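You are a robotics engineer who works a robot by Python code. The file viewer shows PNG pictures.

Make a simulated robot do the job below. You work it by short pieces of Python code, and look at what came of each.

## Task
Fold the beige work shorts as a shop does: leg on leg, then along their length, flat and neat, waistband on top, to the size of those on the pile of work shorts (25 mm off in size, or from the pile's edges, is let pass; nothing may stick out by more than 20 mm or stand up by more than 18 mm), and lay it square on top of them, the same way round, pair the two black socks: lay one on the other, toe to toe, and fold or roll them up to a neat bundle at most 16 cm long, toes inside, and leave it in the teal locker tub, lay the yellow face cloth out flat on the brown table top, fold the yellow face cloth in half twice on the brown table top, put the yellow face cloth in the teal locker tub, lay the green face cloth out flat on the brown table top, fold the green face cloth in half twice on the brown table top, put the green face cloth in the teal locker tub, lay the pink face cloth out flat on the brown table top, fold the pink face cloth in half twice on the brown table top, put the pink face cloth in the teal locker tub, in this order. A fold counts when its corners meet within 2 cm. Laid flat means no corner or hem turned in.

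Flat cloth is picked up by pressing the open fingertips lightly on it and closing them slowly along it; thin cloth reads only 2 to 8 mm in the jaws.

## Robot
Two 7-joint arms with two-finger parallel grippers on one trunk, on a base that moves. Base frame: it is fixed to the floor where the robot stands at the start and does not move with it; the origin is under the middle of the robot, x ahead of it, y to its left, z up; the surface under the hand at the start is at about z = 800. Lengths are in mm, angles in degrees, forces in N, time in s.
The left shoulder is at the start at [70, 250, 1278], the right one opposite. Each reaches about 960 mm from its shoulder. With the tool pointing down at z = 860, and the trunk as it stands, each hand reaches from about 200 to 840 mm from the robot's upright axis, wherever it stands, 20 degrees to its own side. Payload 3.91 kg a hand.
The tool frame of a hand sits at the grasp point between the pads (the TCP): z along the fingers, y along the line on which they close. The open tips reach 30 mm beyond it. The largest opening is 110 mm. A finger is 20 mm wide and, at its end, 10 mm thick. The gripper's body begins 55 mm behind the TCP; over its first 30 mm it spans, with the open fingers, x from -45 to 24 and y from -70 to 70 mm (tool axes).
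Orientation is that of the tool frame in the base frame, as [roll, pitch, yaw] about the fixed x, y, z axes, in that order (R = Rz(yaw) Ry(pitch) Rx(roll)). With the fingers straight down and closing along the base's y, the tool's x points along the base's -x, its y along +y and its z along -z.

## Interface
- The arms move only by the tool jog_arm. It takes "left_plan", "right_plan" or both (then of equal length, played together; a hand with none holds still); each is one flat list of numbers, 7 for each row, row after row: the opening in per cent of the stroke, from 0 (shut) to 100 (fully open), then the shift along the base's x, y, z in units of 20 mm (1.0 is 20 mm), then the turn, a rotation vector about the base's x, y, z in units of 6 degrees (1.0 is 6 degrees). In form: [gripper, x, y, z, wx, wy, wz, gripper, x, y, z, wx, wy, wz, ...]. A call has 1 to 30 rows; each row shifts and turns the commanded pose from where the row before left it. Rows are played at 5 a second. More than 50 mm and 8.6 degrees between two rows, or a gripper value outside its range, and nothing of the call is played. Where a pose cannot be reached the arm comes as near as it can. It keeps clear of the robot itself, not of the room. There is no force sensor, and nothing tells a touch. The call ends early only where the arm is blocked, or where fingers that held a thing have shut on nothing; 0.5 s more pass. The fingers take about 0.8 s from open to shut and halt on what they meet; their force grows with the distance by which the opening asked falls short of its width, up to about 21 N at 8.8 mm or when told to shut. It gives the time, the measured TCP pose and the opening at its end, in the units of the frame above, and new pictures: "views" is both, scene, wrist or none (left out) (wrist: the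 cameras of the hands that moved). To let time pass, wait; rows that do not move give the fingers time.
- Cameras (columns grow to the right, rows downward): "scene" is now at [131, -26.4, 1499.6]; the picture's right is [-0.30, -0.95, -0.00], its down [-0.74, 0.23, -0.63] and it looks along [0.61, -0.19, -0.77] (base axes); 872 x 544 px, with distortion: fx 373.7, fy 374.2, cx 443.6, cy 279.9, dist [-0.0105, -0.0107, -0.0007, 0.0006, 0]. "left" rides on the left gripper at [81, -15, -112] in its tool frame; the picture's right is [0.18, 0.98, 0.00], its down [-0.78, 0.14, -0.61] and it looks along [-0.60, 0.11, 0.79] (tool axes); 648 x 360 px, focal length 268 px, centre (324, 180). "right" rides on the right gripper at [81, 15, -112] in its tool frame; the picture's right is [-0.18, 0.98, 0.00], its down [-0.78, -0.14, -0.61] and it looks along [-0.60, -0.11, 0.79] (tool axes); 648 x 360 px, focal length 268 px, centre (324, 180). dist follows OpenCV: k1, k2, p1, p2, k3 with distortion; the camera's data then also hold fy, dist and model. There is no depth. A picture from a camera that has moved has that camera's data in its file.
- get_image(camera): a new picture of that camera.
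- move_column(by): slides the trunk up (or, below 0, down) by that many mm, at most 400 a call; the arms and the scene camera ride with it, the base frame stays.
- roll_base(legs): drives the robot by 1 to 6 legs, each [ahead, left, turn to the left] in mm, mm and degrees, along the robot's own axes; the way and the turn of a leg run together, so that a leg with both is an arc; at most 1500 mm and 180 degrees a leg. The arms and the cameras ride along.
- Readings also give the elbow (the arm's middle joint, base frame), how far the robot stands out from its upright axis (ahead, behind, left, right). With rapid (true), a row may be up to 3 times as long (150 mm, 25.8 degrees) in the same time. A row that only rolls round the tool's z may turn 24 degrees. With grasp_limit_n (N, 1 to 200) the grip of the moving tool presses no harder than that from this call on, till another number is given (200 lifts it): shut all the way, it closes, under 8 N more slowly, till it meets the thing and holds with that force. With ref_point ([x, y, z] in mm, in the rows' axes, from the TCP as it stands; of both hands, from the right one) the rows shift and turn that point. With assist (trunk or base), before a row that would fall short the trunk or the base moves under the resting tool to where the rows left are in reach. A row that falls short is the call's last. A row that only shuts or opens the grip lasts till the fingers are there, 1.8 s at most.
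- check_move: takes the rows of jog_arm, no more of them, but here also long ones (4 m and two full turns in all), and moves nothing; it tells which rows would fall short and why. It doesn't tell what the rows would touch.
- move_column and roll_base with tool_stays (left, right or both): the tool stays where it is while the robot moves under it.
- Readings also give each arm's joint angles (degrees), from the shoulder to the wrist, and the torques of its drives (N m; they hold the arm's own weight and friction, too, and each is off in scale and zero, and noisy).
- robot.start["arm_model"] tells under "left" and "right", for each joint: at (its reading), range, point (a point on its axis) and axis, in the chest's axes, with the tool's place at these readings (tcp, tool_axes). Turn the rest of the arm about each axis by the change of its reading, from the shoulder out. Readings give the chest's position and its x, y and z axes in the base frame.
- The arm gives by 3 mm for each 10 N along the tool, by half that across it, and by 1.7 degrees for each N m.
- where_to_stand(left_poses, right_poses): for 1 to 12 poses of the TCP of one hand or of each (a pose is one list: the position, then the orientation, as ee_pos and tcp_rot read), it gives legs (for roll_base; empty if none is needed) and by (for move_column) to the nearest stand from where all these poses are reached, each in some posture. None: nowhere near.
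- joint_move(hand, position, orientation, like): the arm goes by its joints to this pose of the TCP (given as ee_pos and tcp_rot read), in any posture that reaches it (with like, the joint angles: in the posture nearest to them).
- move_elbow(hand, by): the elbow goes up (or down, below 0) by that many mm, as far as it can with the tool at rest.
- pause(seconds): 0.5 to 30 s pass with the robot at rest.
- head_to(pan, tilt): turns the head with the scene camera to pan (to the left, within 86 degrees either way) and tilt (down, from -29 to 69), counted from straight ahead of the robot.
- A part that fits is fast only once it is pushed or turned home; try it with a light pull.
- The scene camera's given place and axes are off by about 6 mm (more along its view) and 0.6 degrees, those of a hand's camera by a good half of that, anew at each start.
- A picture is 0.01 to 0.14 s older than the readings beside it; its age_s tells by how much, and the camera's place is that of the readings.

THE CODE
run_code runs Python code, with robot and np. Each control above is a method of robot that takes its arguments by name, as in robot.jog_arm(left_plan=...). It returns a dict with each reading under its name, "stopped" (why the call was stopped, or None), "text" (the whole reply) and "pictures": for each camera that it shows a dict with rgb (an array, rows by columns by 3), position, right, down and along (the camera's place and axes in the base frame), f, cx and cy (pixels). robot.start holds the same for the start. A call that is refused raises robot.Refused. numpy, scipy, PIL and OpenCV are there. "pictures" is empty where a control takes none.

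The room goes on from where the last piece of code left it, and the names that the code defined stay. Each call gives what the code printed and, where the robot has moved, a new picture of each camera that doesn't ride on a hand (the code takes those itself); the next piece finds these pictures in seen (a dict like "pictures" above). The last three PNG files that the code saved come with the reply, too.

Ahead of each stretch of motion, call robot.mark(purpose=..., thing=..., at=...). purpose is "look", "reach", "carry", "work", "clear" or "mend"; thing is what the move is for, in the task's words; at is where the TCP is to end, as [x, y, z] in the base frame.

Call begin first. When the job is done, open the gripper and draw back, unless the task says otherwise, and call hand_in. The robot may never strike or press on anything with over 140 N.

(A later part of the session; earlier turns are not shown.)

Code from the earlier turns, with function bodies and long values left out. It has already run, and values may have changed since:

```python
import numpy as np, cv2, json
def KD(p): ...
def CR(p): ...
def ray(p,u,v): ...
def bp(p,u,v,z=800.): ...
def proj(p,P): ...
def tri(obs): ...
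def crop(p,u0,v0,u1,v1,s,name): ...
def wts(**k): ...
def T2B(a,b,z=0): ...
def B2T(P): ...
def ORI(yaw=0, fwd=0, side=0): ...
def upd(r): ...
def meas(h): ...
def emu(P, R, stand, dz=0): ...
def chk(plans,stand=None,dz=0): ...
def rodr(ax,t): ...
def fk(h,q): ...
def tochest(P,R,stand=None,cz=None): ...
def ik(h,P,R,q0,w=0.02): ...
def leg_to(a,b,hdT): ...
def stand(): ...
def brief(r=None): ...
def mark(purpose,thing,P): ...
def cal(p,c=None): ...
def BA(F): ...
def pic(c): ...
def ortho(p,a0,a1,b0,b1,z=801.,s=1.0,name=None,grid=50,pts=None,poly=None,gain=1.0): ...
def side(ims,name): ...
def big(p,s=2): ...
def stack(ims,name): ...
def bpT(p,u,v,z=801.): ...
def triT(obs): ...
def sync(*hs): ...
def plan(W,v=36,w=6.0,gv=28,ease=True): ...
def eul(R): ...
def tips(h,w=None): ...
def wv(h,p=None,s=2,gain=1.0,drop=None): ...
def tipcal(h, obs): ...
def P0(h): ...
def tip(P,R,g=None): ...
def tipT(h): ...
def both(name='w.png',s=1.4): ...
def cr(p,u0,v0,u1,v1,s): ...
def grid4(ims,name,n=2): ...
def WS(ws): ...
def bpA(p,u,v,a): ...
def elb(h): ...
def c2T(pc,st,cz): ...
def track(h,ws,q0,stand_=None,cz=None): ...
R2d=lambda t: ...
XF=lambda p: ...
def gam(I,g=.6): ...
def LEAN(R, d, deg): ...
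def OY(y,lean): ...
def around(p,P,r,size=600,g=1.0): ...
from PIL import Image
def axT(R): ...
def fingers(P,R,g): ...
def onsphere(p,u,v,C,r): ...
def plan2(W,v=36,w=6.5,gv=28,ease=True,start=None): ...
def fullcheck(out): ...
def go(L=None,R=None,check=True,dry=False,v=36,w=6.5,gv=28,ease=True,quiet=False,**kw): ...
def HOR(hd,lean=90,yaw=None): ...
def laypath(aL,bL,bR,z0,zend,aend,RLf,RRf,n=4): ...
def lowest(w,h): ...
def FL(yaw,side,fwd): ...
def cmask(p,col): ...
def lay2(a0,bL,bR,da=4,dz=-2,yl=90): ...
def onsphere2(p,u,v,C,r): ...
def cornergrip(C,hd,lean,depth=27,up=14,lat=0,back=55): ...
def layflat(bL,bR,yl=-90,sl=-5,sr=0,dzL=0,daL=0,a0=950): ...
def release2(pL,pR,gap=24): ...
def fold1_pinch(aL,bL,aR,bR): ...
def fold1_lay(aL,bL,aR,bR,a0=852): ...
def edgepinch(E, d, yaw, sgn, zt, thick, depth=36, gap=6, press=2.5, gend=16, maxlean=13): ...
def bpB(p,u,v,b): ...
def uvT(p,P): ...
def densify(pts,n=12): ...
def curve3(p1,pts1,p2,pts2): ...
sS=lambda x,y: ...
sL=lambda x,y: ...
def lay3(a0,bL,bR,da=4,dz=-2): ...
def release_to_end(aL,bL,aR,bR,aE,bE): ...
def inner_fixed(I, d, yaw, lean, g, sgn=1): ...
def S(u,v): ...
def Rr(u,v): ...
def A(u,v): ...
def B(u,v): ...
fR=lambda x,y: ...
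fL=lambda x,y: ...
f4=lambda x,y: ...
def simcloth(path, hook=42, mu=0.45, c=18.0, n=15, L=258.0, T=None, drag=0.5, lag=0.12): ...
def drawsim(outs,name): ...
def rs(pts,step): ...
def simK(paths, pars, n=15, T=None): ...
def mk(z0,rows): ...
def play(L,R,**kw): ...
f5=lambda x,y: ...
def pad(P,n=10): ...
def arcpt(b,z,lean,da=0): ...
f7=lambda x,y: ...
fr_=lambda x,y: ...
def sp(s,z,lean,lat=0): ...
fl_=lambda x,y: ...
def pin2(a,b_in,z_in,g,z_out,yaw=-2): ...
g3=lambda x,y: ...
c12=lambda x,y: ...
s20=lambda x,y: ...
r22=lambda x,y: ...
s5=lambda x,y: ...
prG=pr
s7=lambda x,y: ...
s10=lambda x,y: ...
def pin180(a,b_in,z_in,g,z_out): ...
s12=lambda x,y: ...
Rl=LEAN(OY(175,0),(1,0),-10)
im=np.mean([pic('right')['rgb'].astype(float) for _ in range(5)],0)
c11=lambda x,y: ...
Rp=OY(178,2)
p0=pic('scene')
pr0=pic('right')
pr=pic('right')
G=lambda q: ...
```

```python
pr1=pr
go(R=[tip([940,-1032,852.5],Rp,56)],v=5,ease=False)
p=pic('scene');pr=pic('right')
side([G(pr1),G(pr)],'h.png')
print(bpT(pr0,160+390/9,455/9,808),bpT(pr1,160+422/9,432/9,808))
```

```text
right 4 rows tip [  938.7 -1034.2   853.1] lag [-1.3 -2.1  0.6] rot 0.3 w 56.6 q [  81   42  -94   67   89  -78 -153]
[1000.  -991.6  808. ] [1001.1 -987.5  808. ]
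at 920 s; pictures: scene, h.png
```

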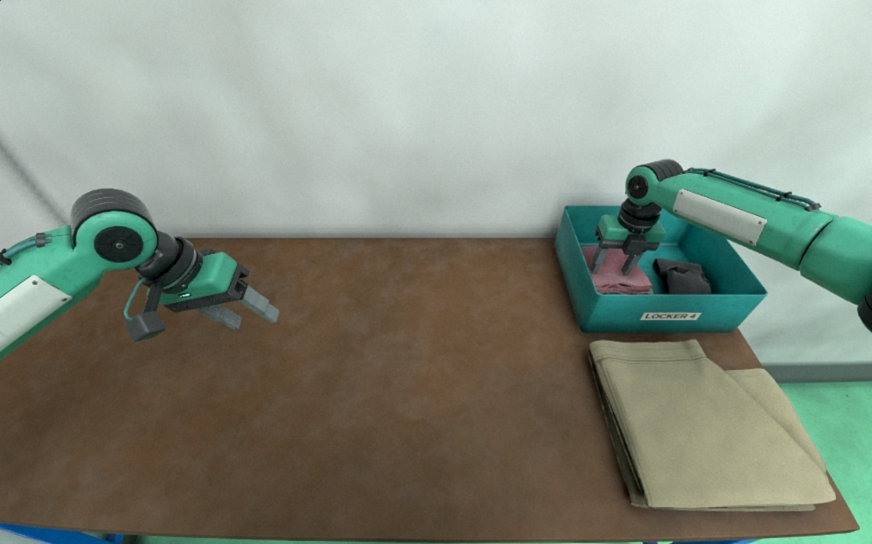

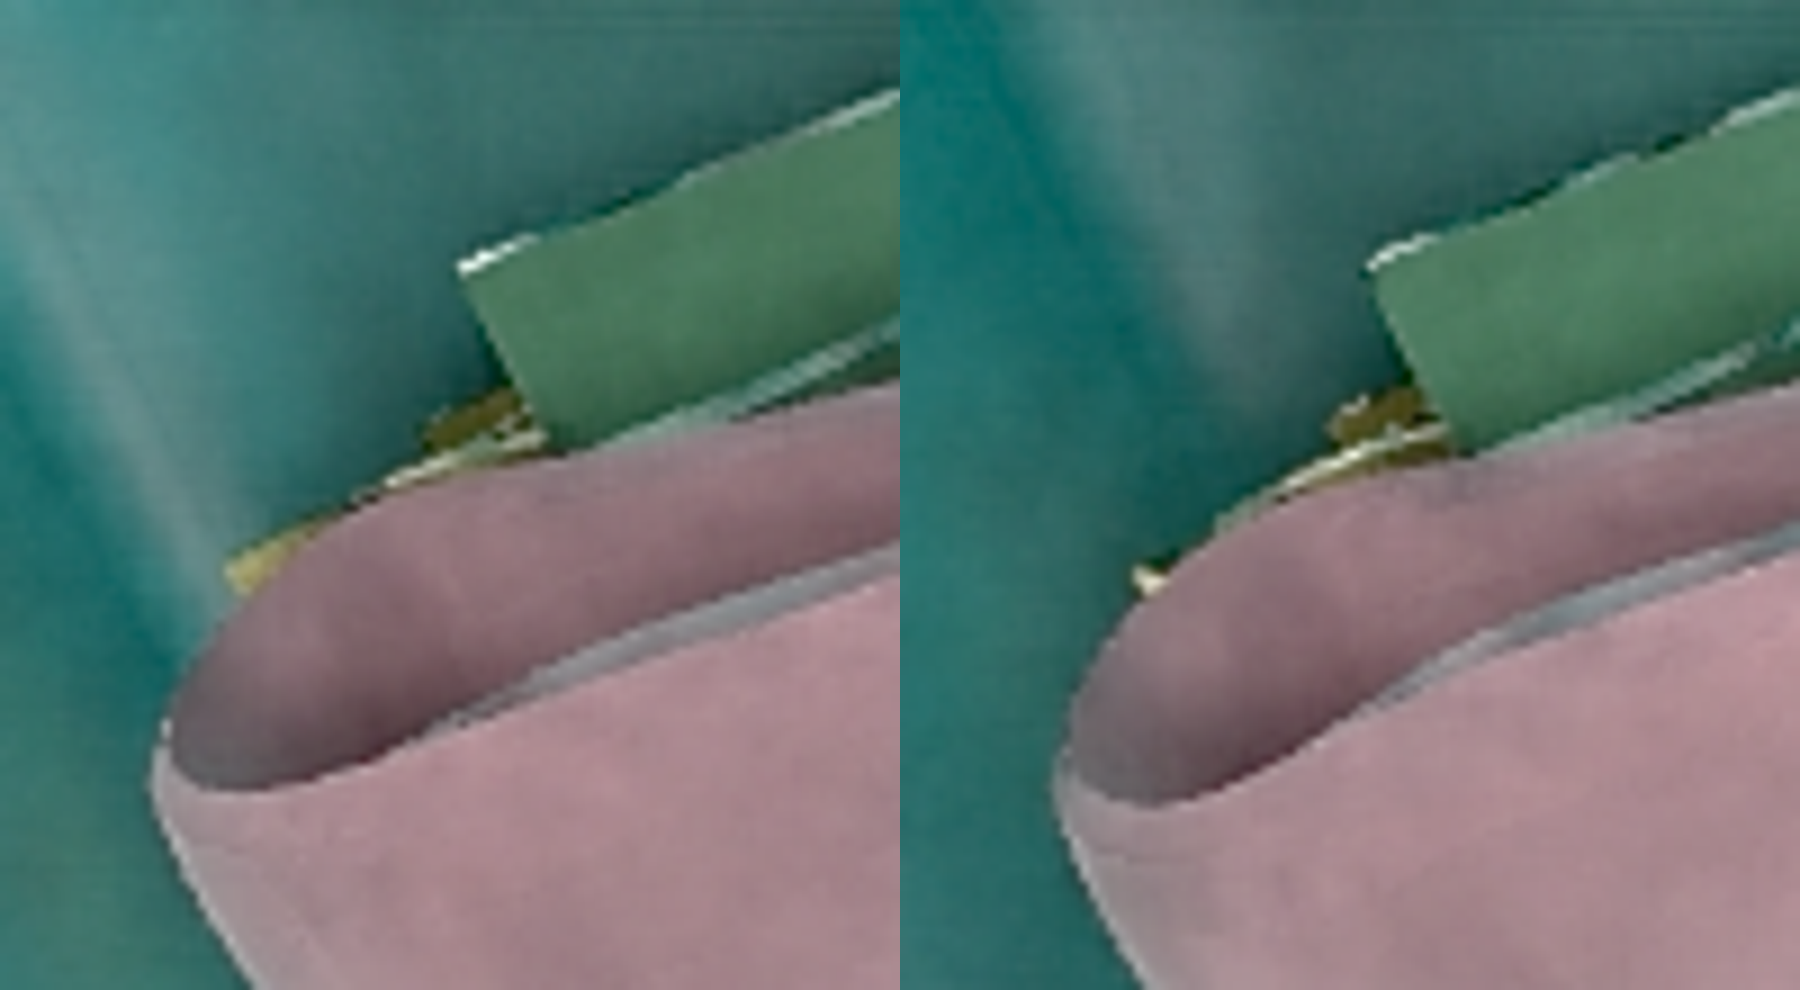

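```python
w_=tip([972,-1012,918],Rl,56)
mark('clear','yellow face cloth',T2B(*w_[0]))
go(R=[tip([940,-1035,862],Rp,56),tip([946,-1032,895],Rp,56),w_],v=[5,12,20])
upd(robot.pause(seconds=1.0))
p=pic('scene');pr=pic('right')
im=np.mean([pic('right')['rgb'].astype(float) for _ in range(5)],0)
u0,v0=(uvT(pr,(1000,-995,835))-[70,50]).astype(int); v0=max(v0,0); print(u0,v0,B2T(pr['position']).round(0))
Image.fromarray((255*(im/255)**0.65).astype('uint8')[v0:v0+95,u0:u0+140]).resize((1540,1045),Image.BICUBIC).save('h.png')
big(pr,2.2).save('w.png');cr(p,570,235,680,305,12).save('s.png')
```

```text
right 9 rows tip [  970.3 -1013.    917.5] lag [-1.7 -1.1 -0.5] rot 0.2 w 56.6 q [  86   30  -92   48   93  -94 -157]
214 4 [ 1077. -1036.  1041.]
at 923 s; pictures: scene, h.png, w.png, s.png
```

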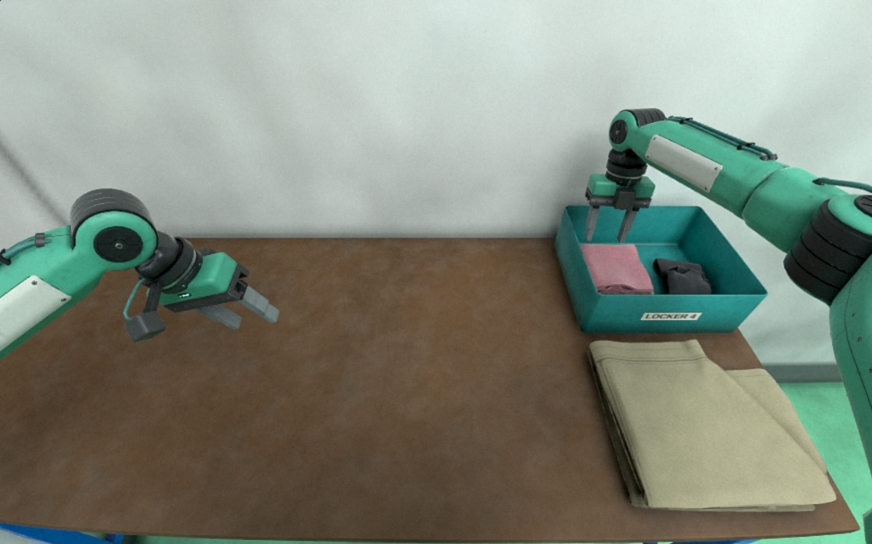

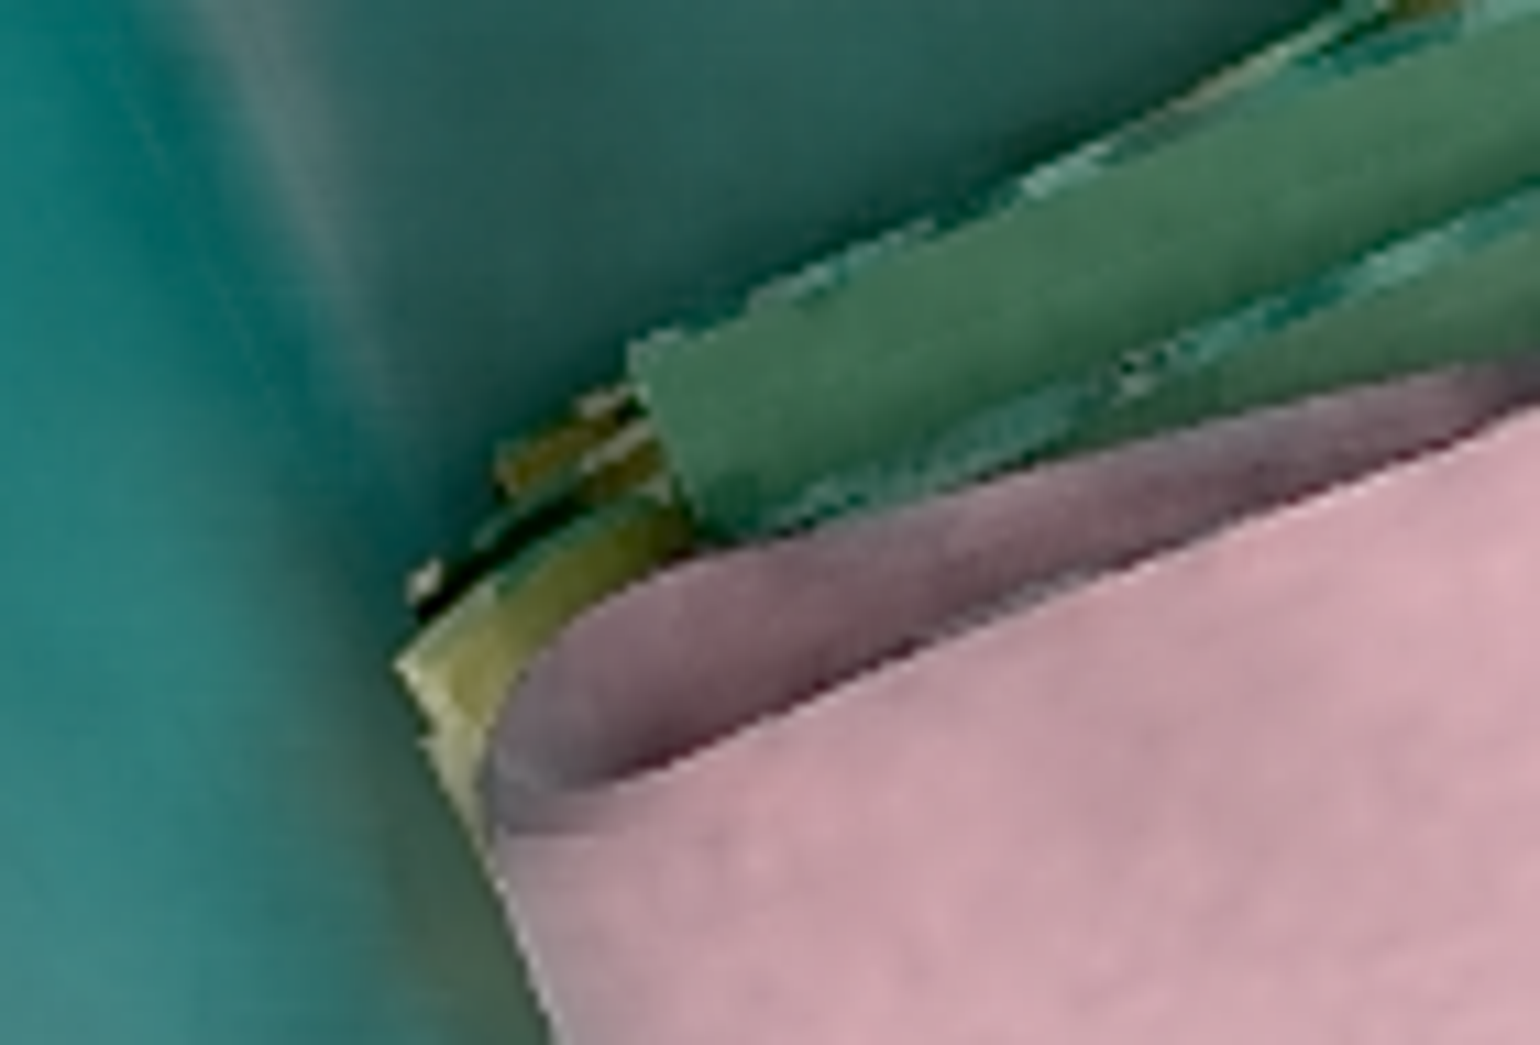

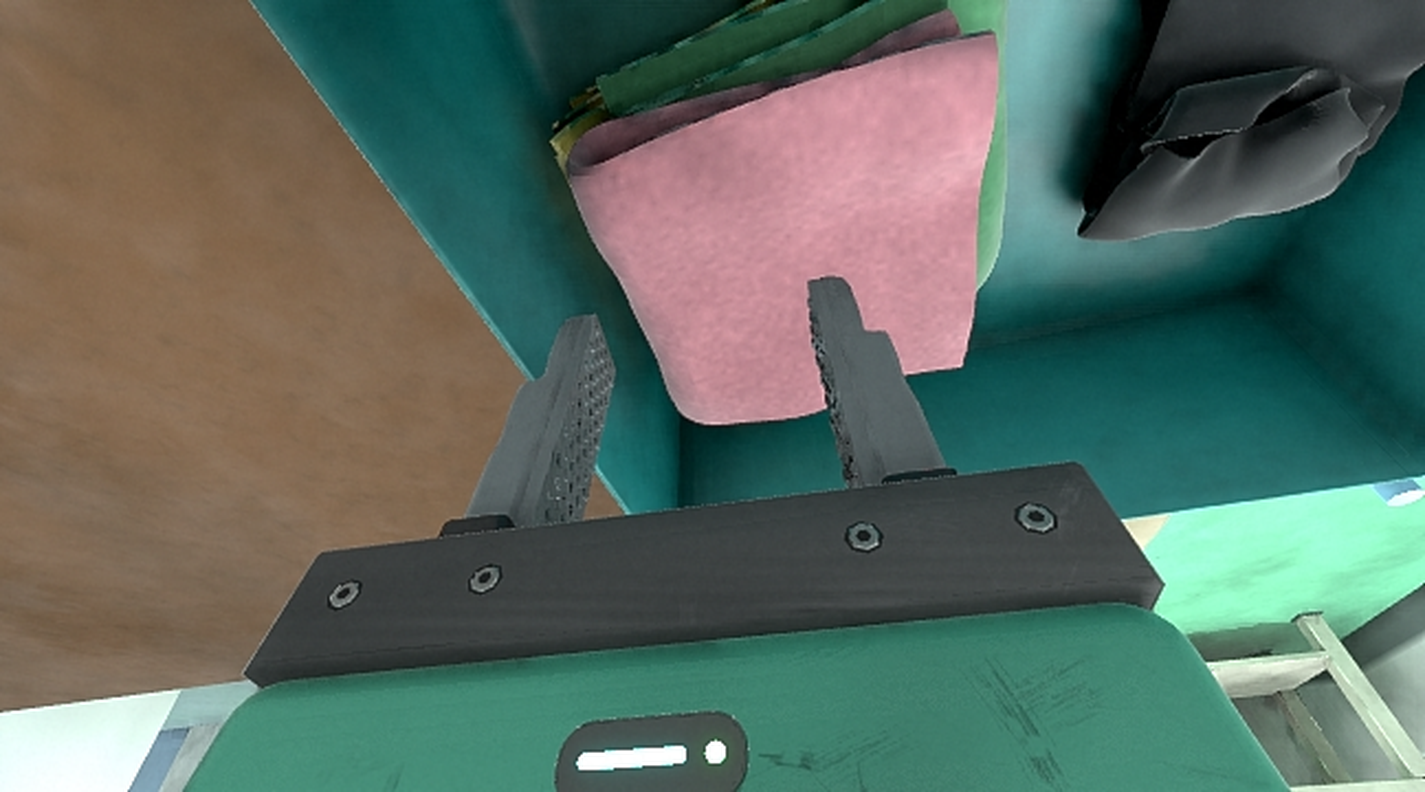

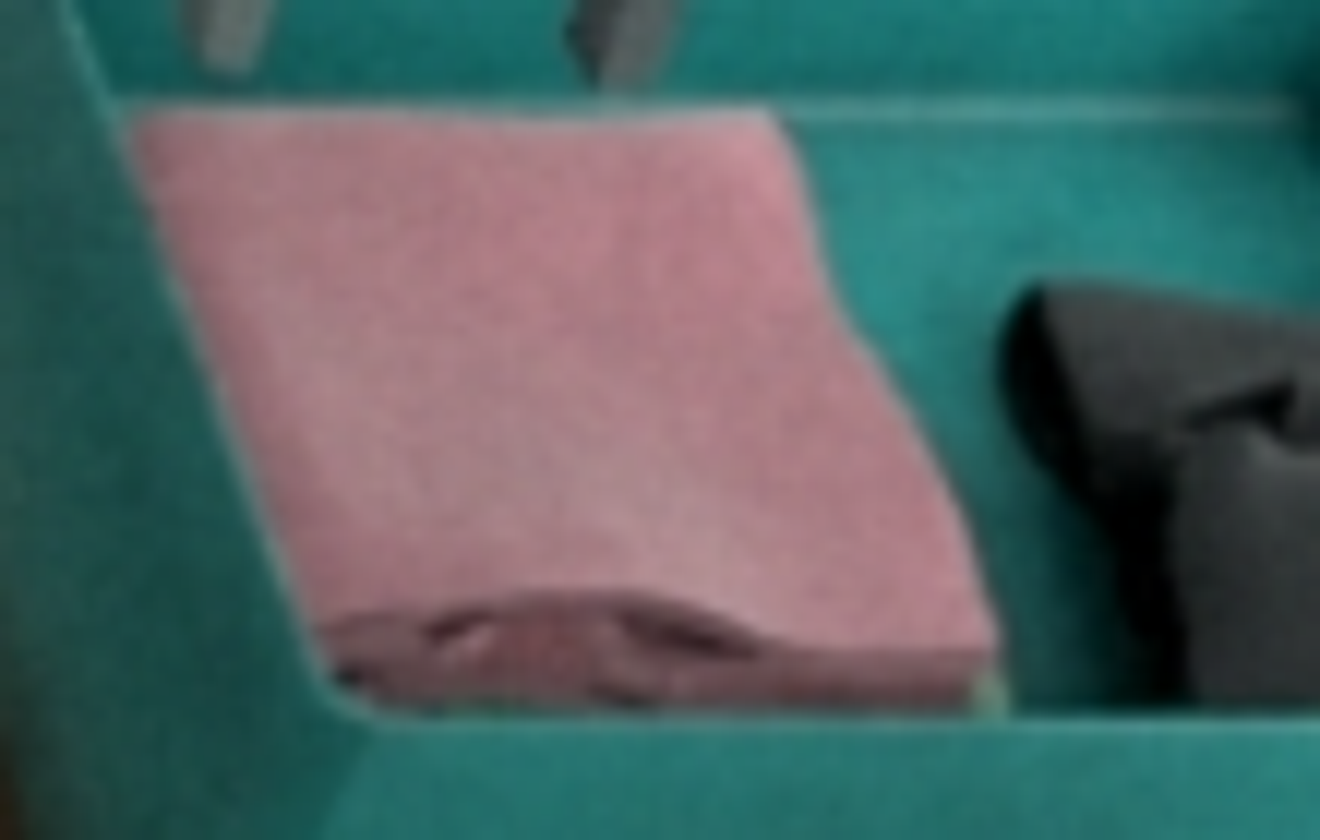

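```python
c11=lambda x,y:(u0+x/11,v0+y/11)
for nm,q,zs in [('yB1',(497,470),(806,809)),('yB2',(408,595),(811,815)),('yT1',(393,662),(826,830)),('yT2',(422,742),(820,826)),('gB1',(630,348),(828,)),('gB2',(700,545),(832,))]:
    print(nm,[bpT(pr,*c11(*q),z) for z in zs])
s12=lambda x,y:(570+x/12,235+y/12)
print('pink T1',triT([(p,*s12(998,648)),(pr,*r22(962,366))]),'pink B',bpA(p,*s12(972,695),882))
Rw=[tip([935,-1005,1000],OY(150,4),62),tip([830,-985,1030],OY(115,4),70),tip([730,-960,1040],FL(80,8,10),80)]
mark('clear','teal locker tub',T2B(*Rw[-1][0]))
go(R=Rw,v=32,w=7.5)
upd(robot.pause(seconds=1.5))
p=pic('scene');pr=pic('right')
ortho(p,450,1120,-1330,-900,845,1.6,'h.png',50); big(p,2).save('s.png')
```

```text
yB1 [array([1001.5, -971.2,  806. ]), array([1002.4, -972. ,  809. ])]
yB2 [array([ 996.6, -962.2,  811. ]), array([ 998. , -963.4,  815. ])]
yT1 [array([ 997.7, -963.8,  826. ]), array([ 999.2, -965.1,  830. ])]
yT2 [array([ 989.4, -961. ,  820. ]), array([ 991.7, -963.1,  826. ])]
gB1 [array([1013.2, -989.1,  828. ])]
gB2 [array([1001.4, -989.5,  832. ])]
pink T1 (array([  877.3, -1099.9,   868.2]), array([0.1, 0.1])) pink B [  882.  -1104.1   851.1]
right 16 rows tip [ 728.6 -961.  1040. ] lag [-1.5 -1.1 -0.1] rot 0.3 w 80.3 q [ 96  67 -87 123  92 -83 -25]
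at 929 s; pictures: scene, h.png, s.png
```

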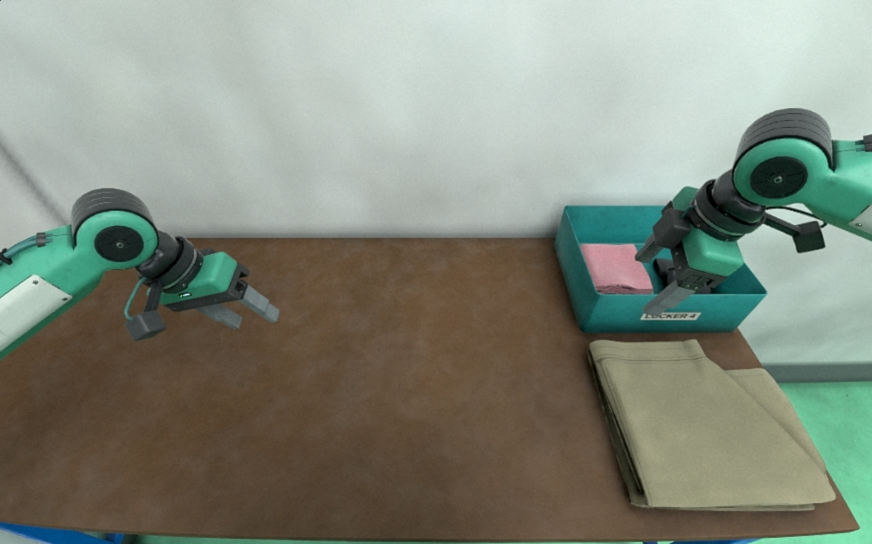

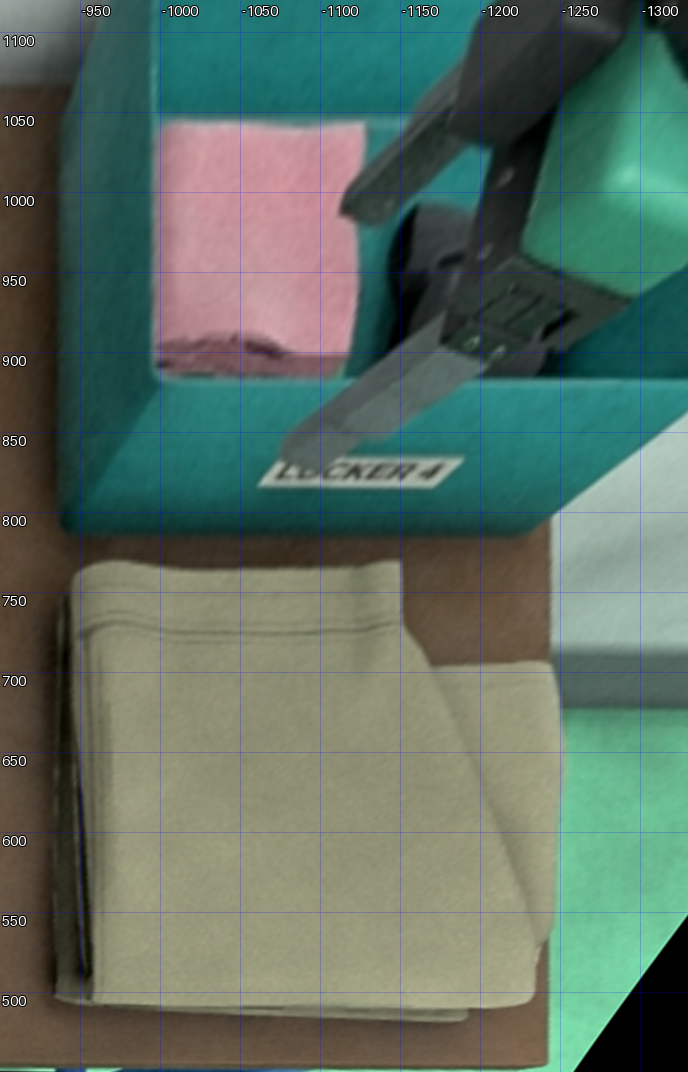

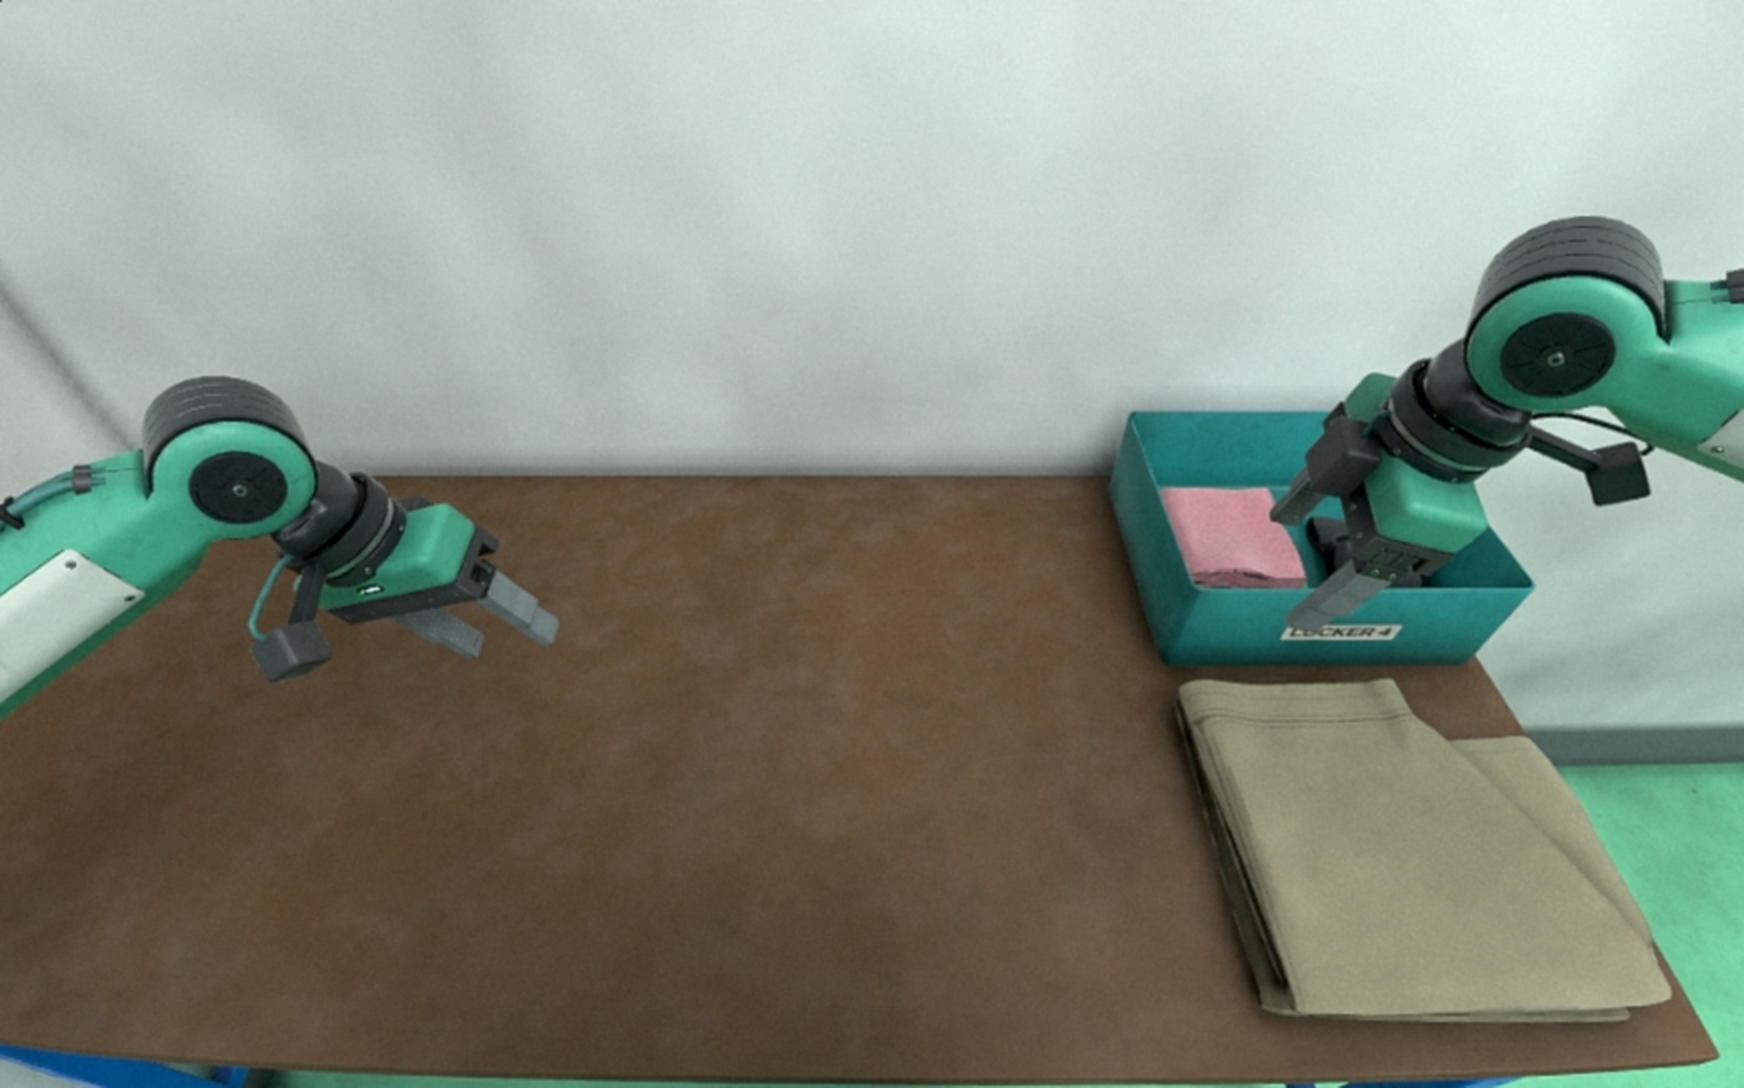

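Request:
hand_in()

```text
Handed in.
```

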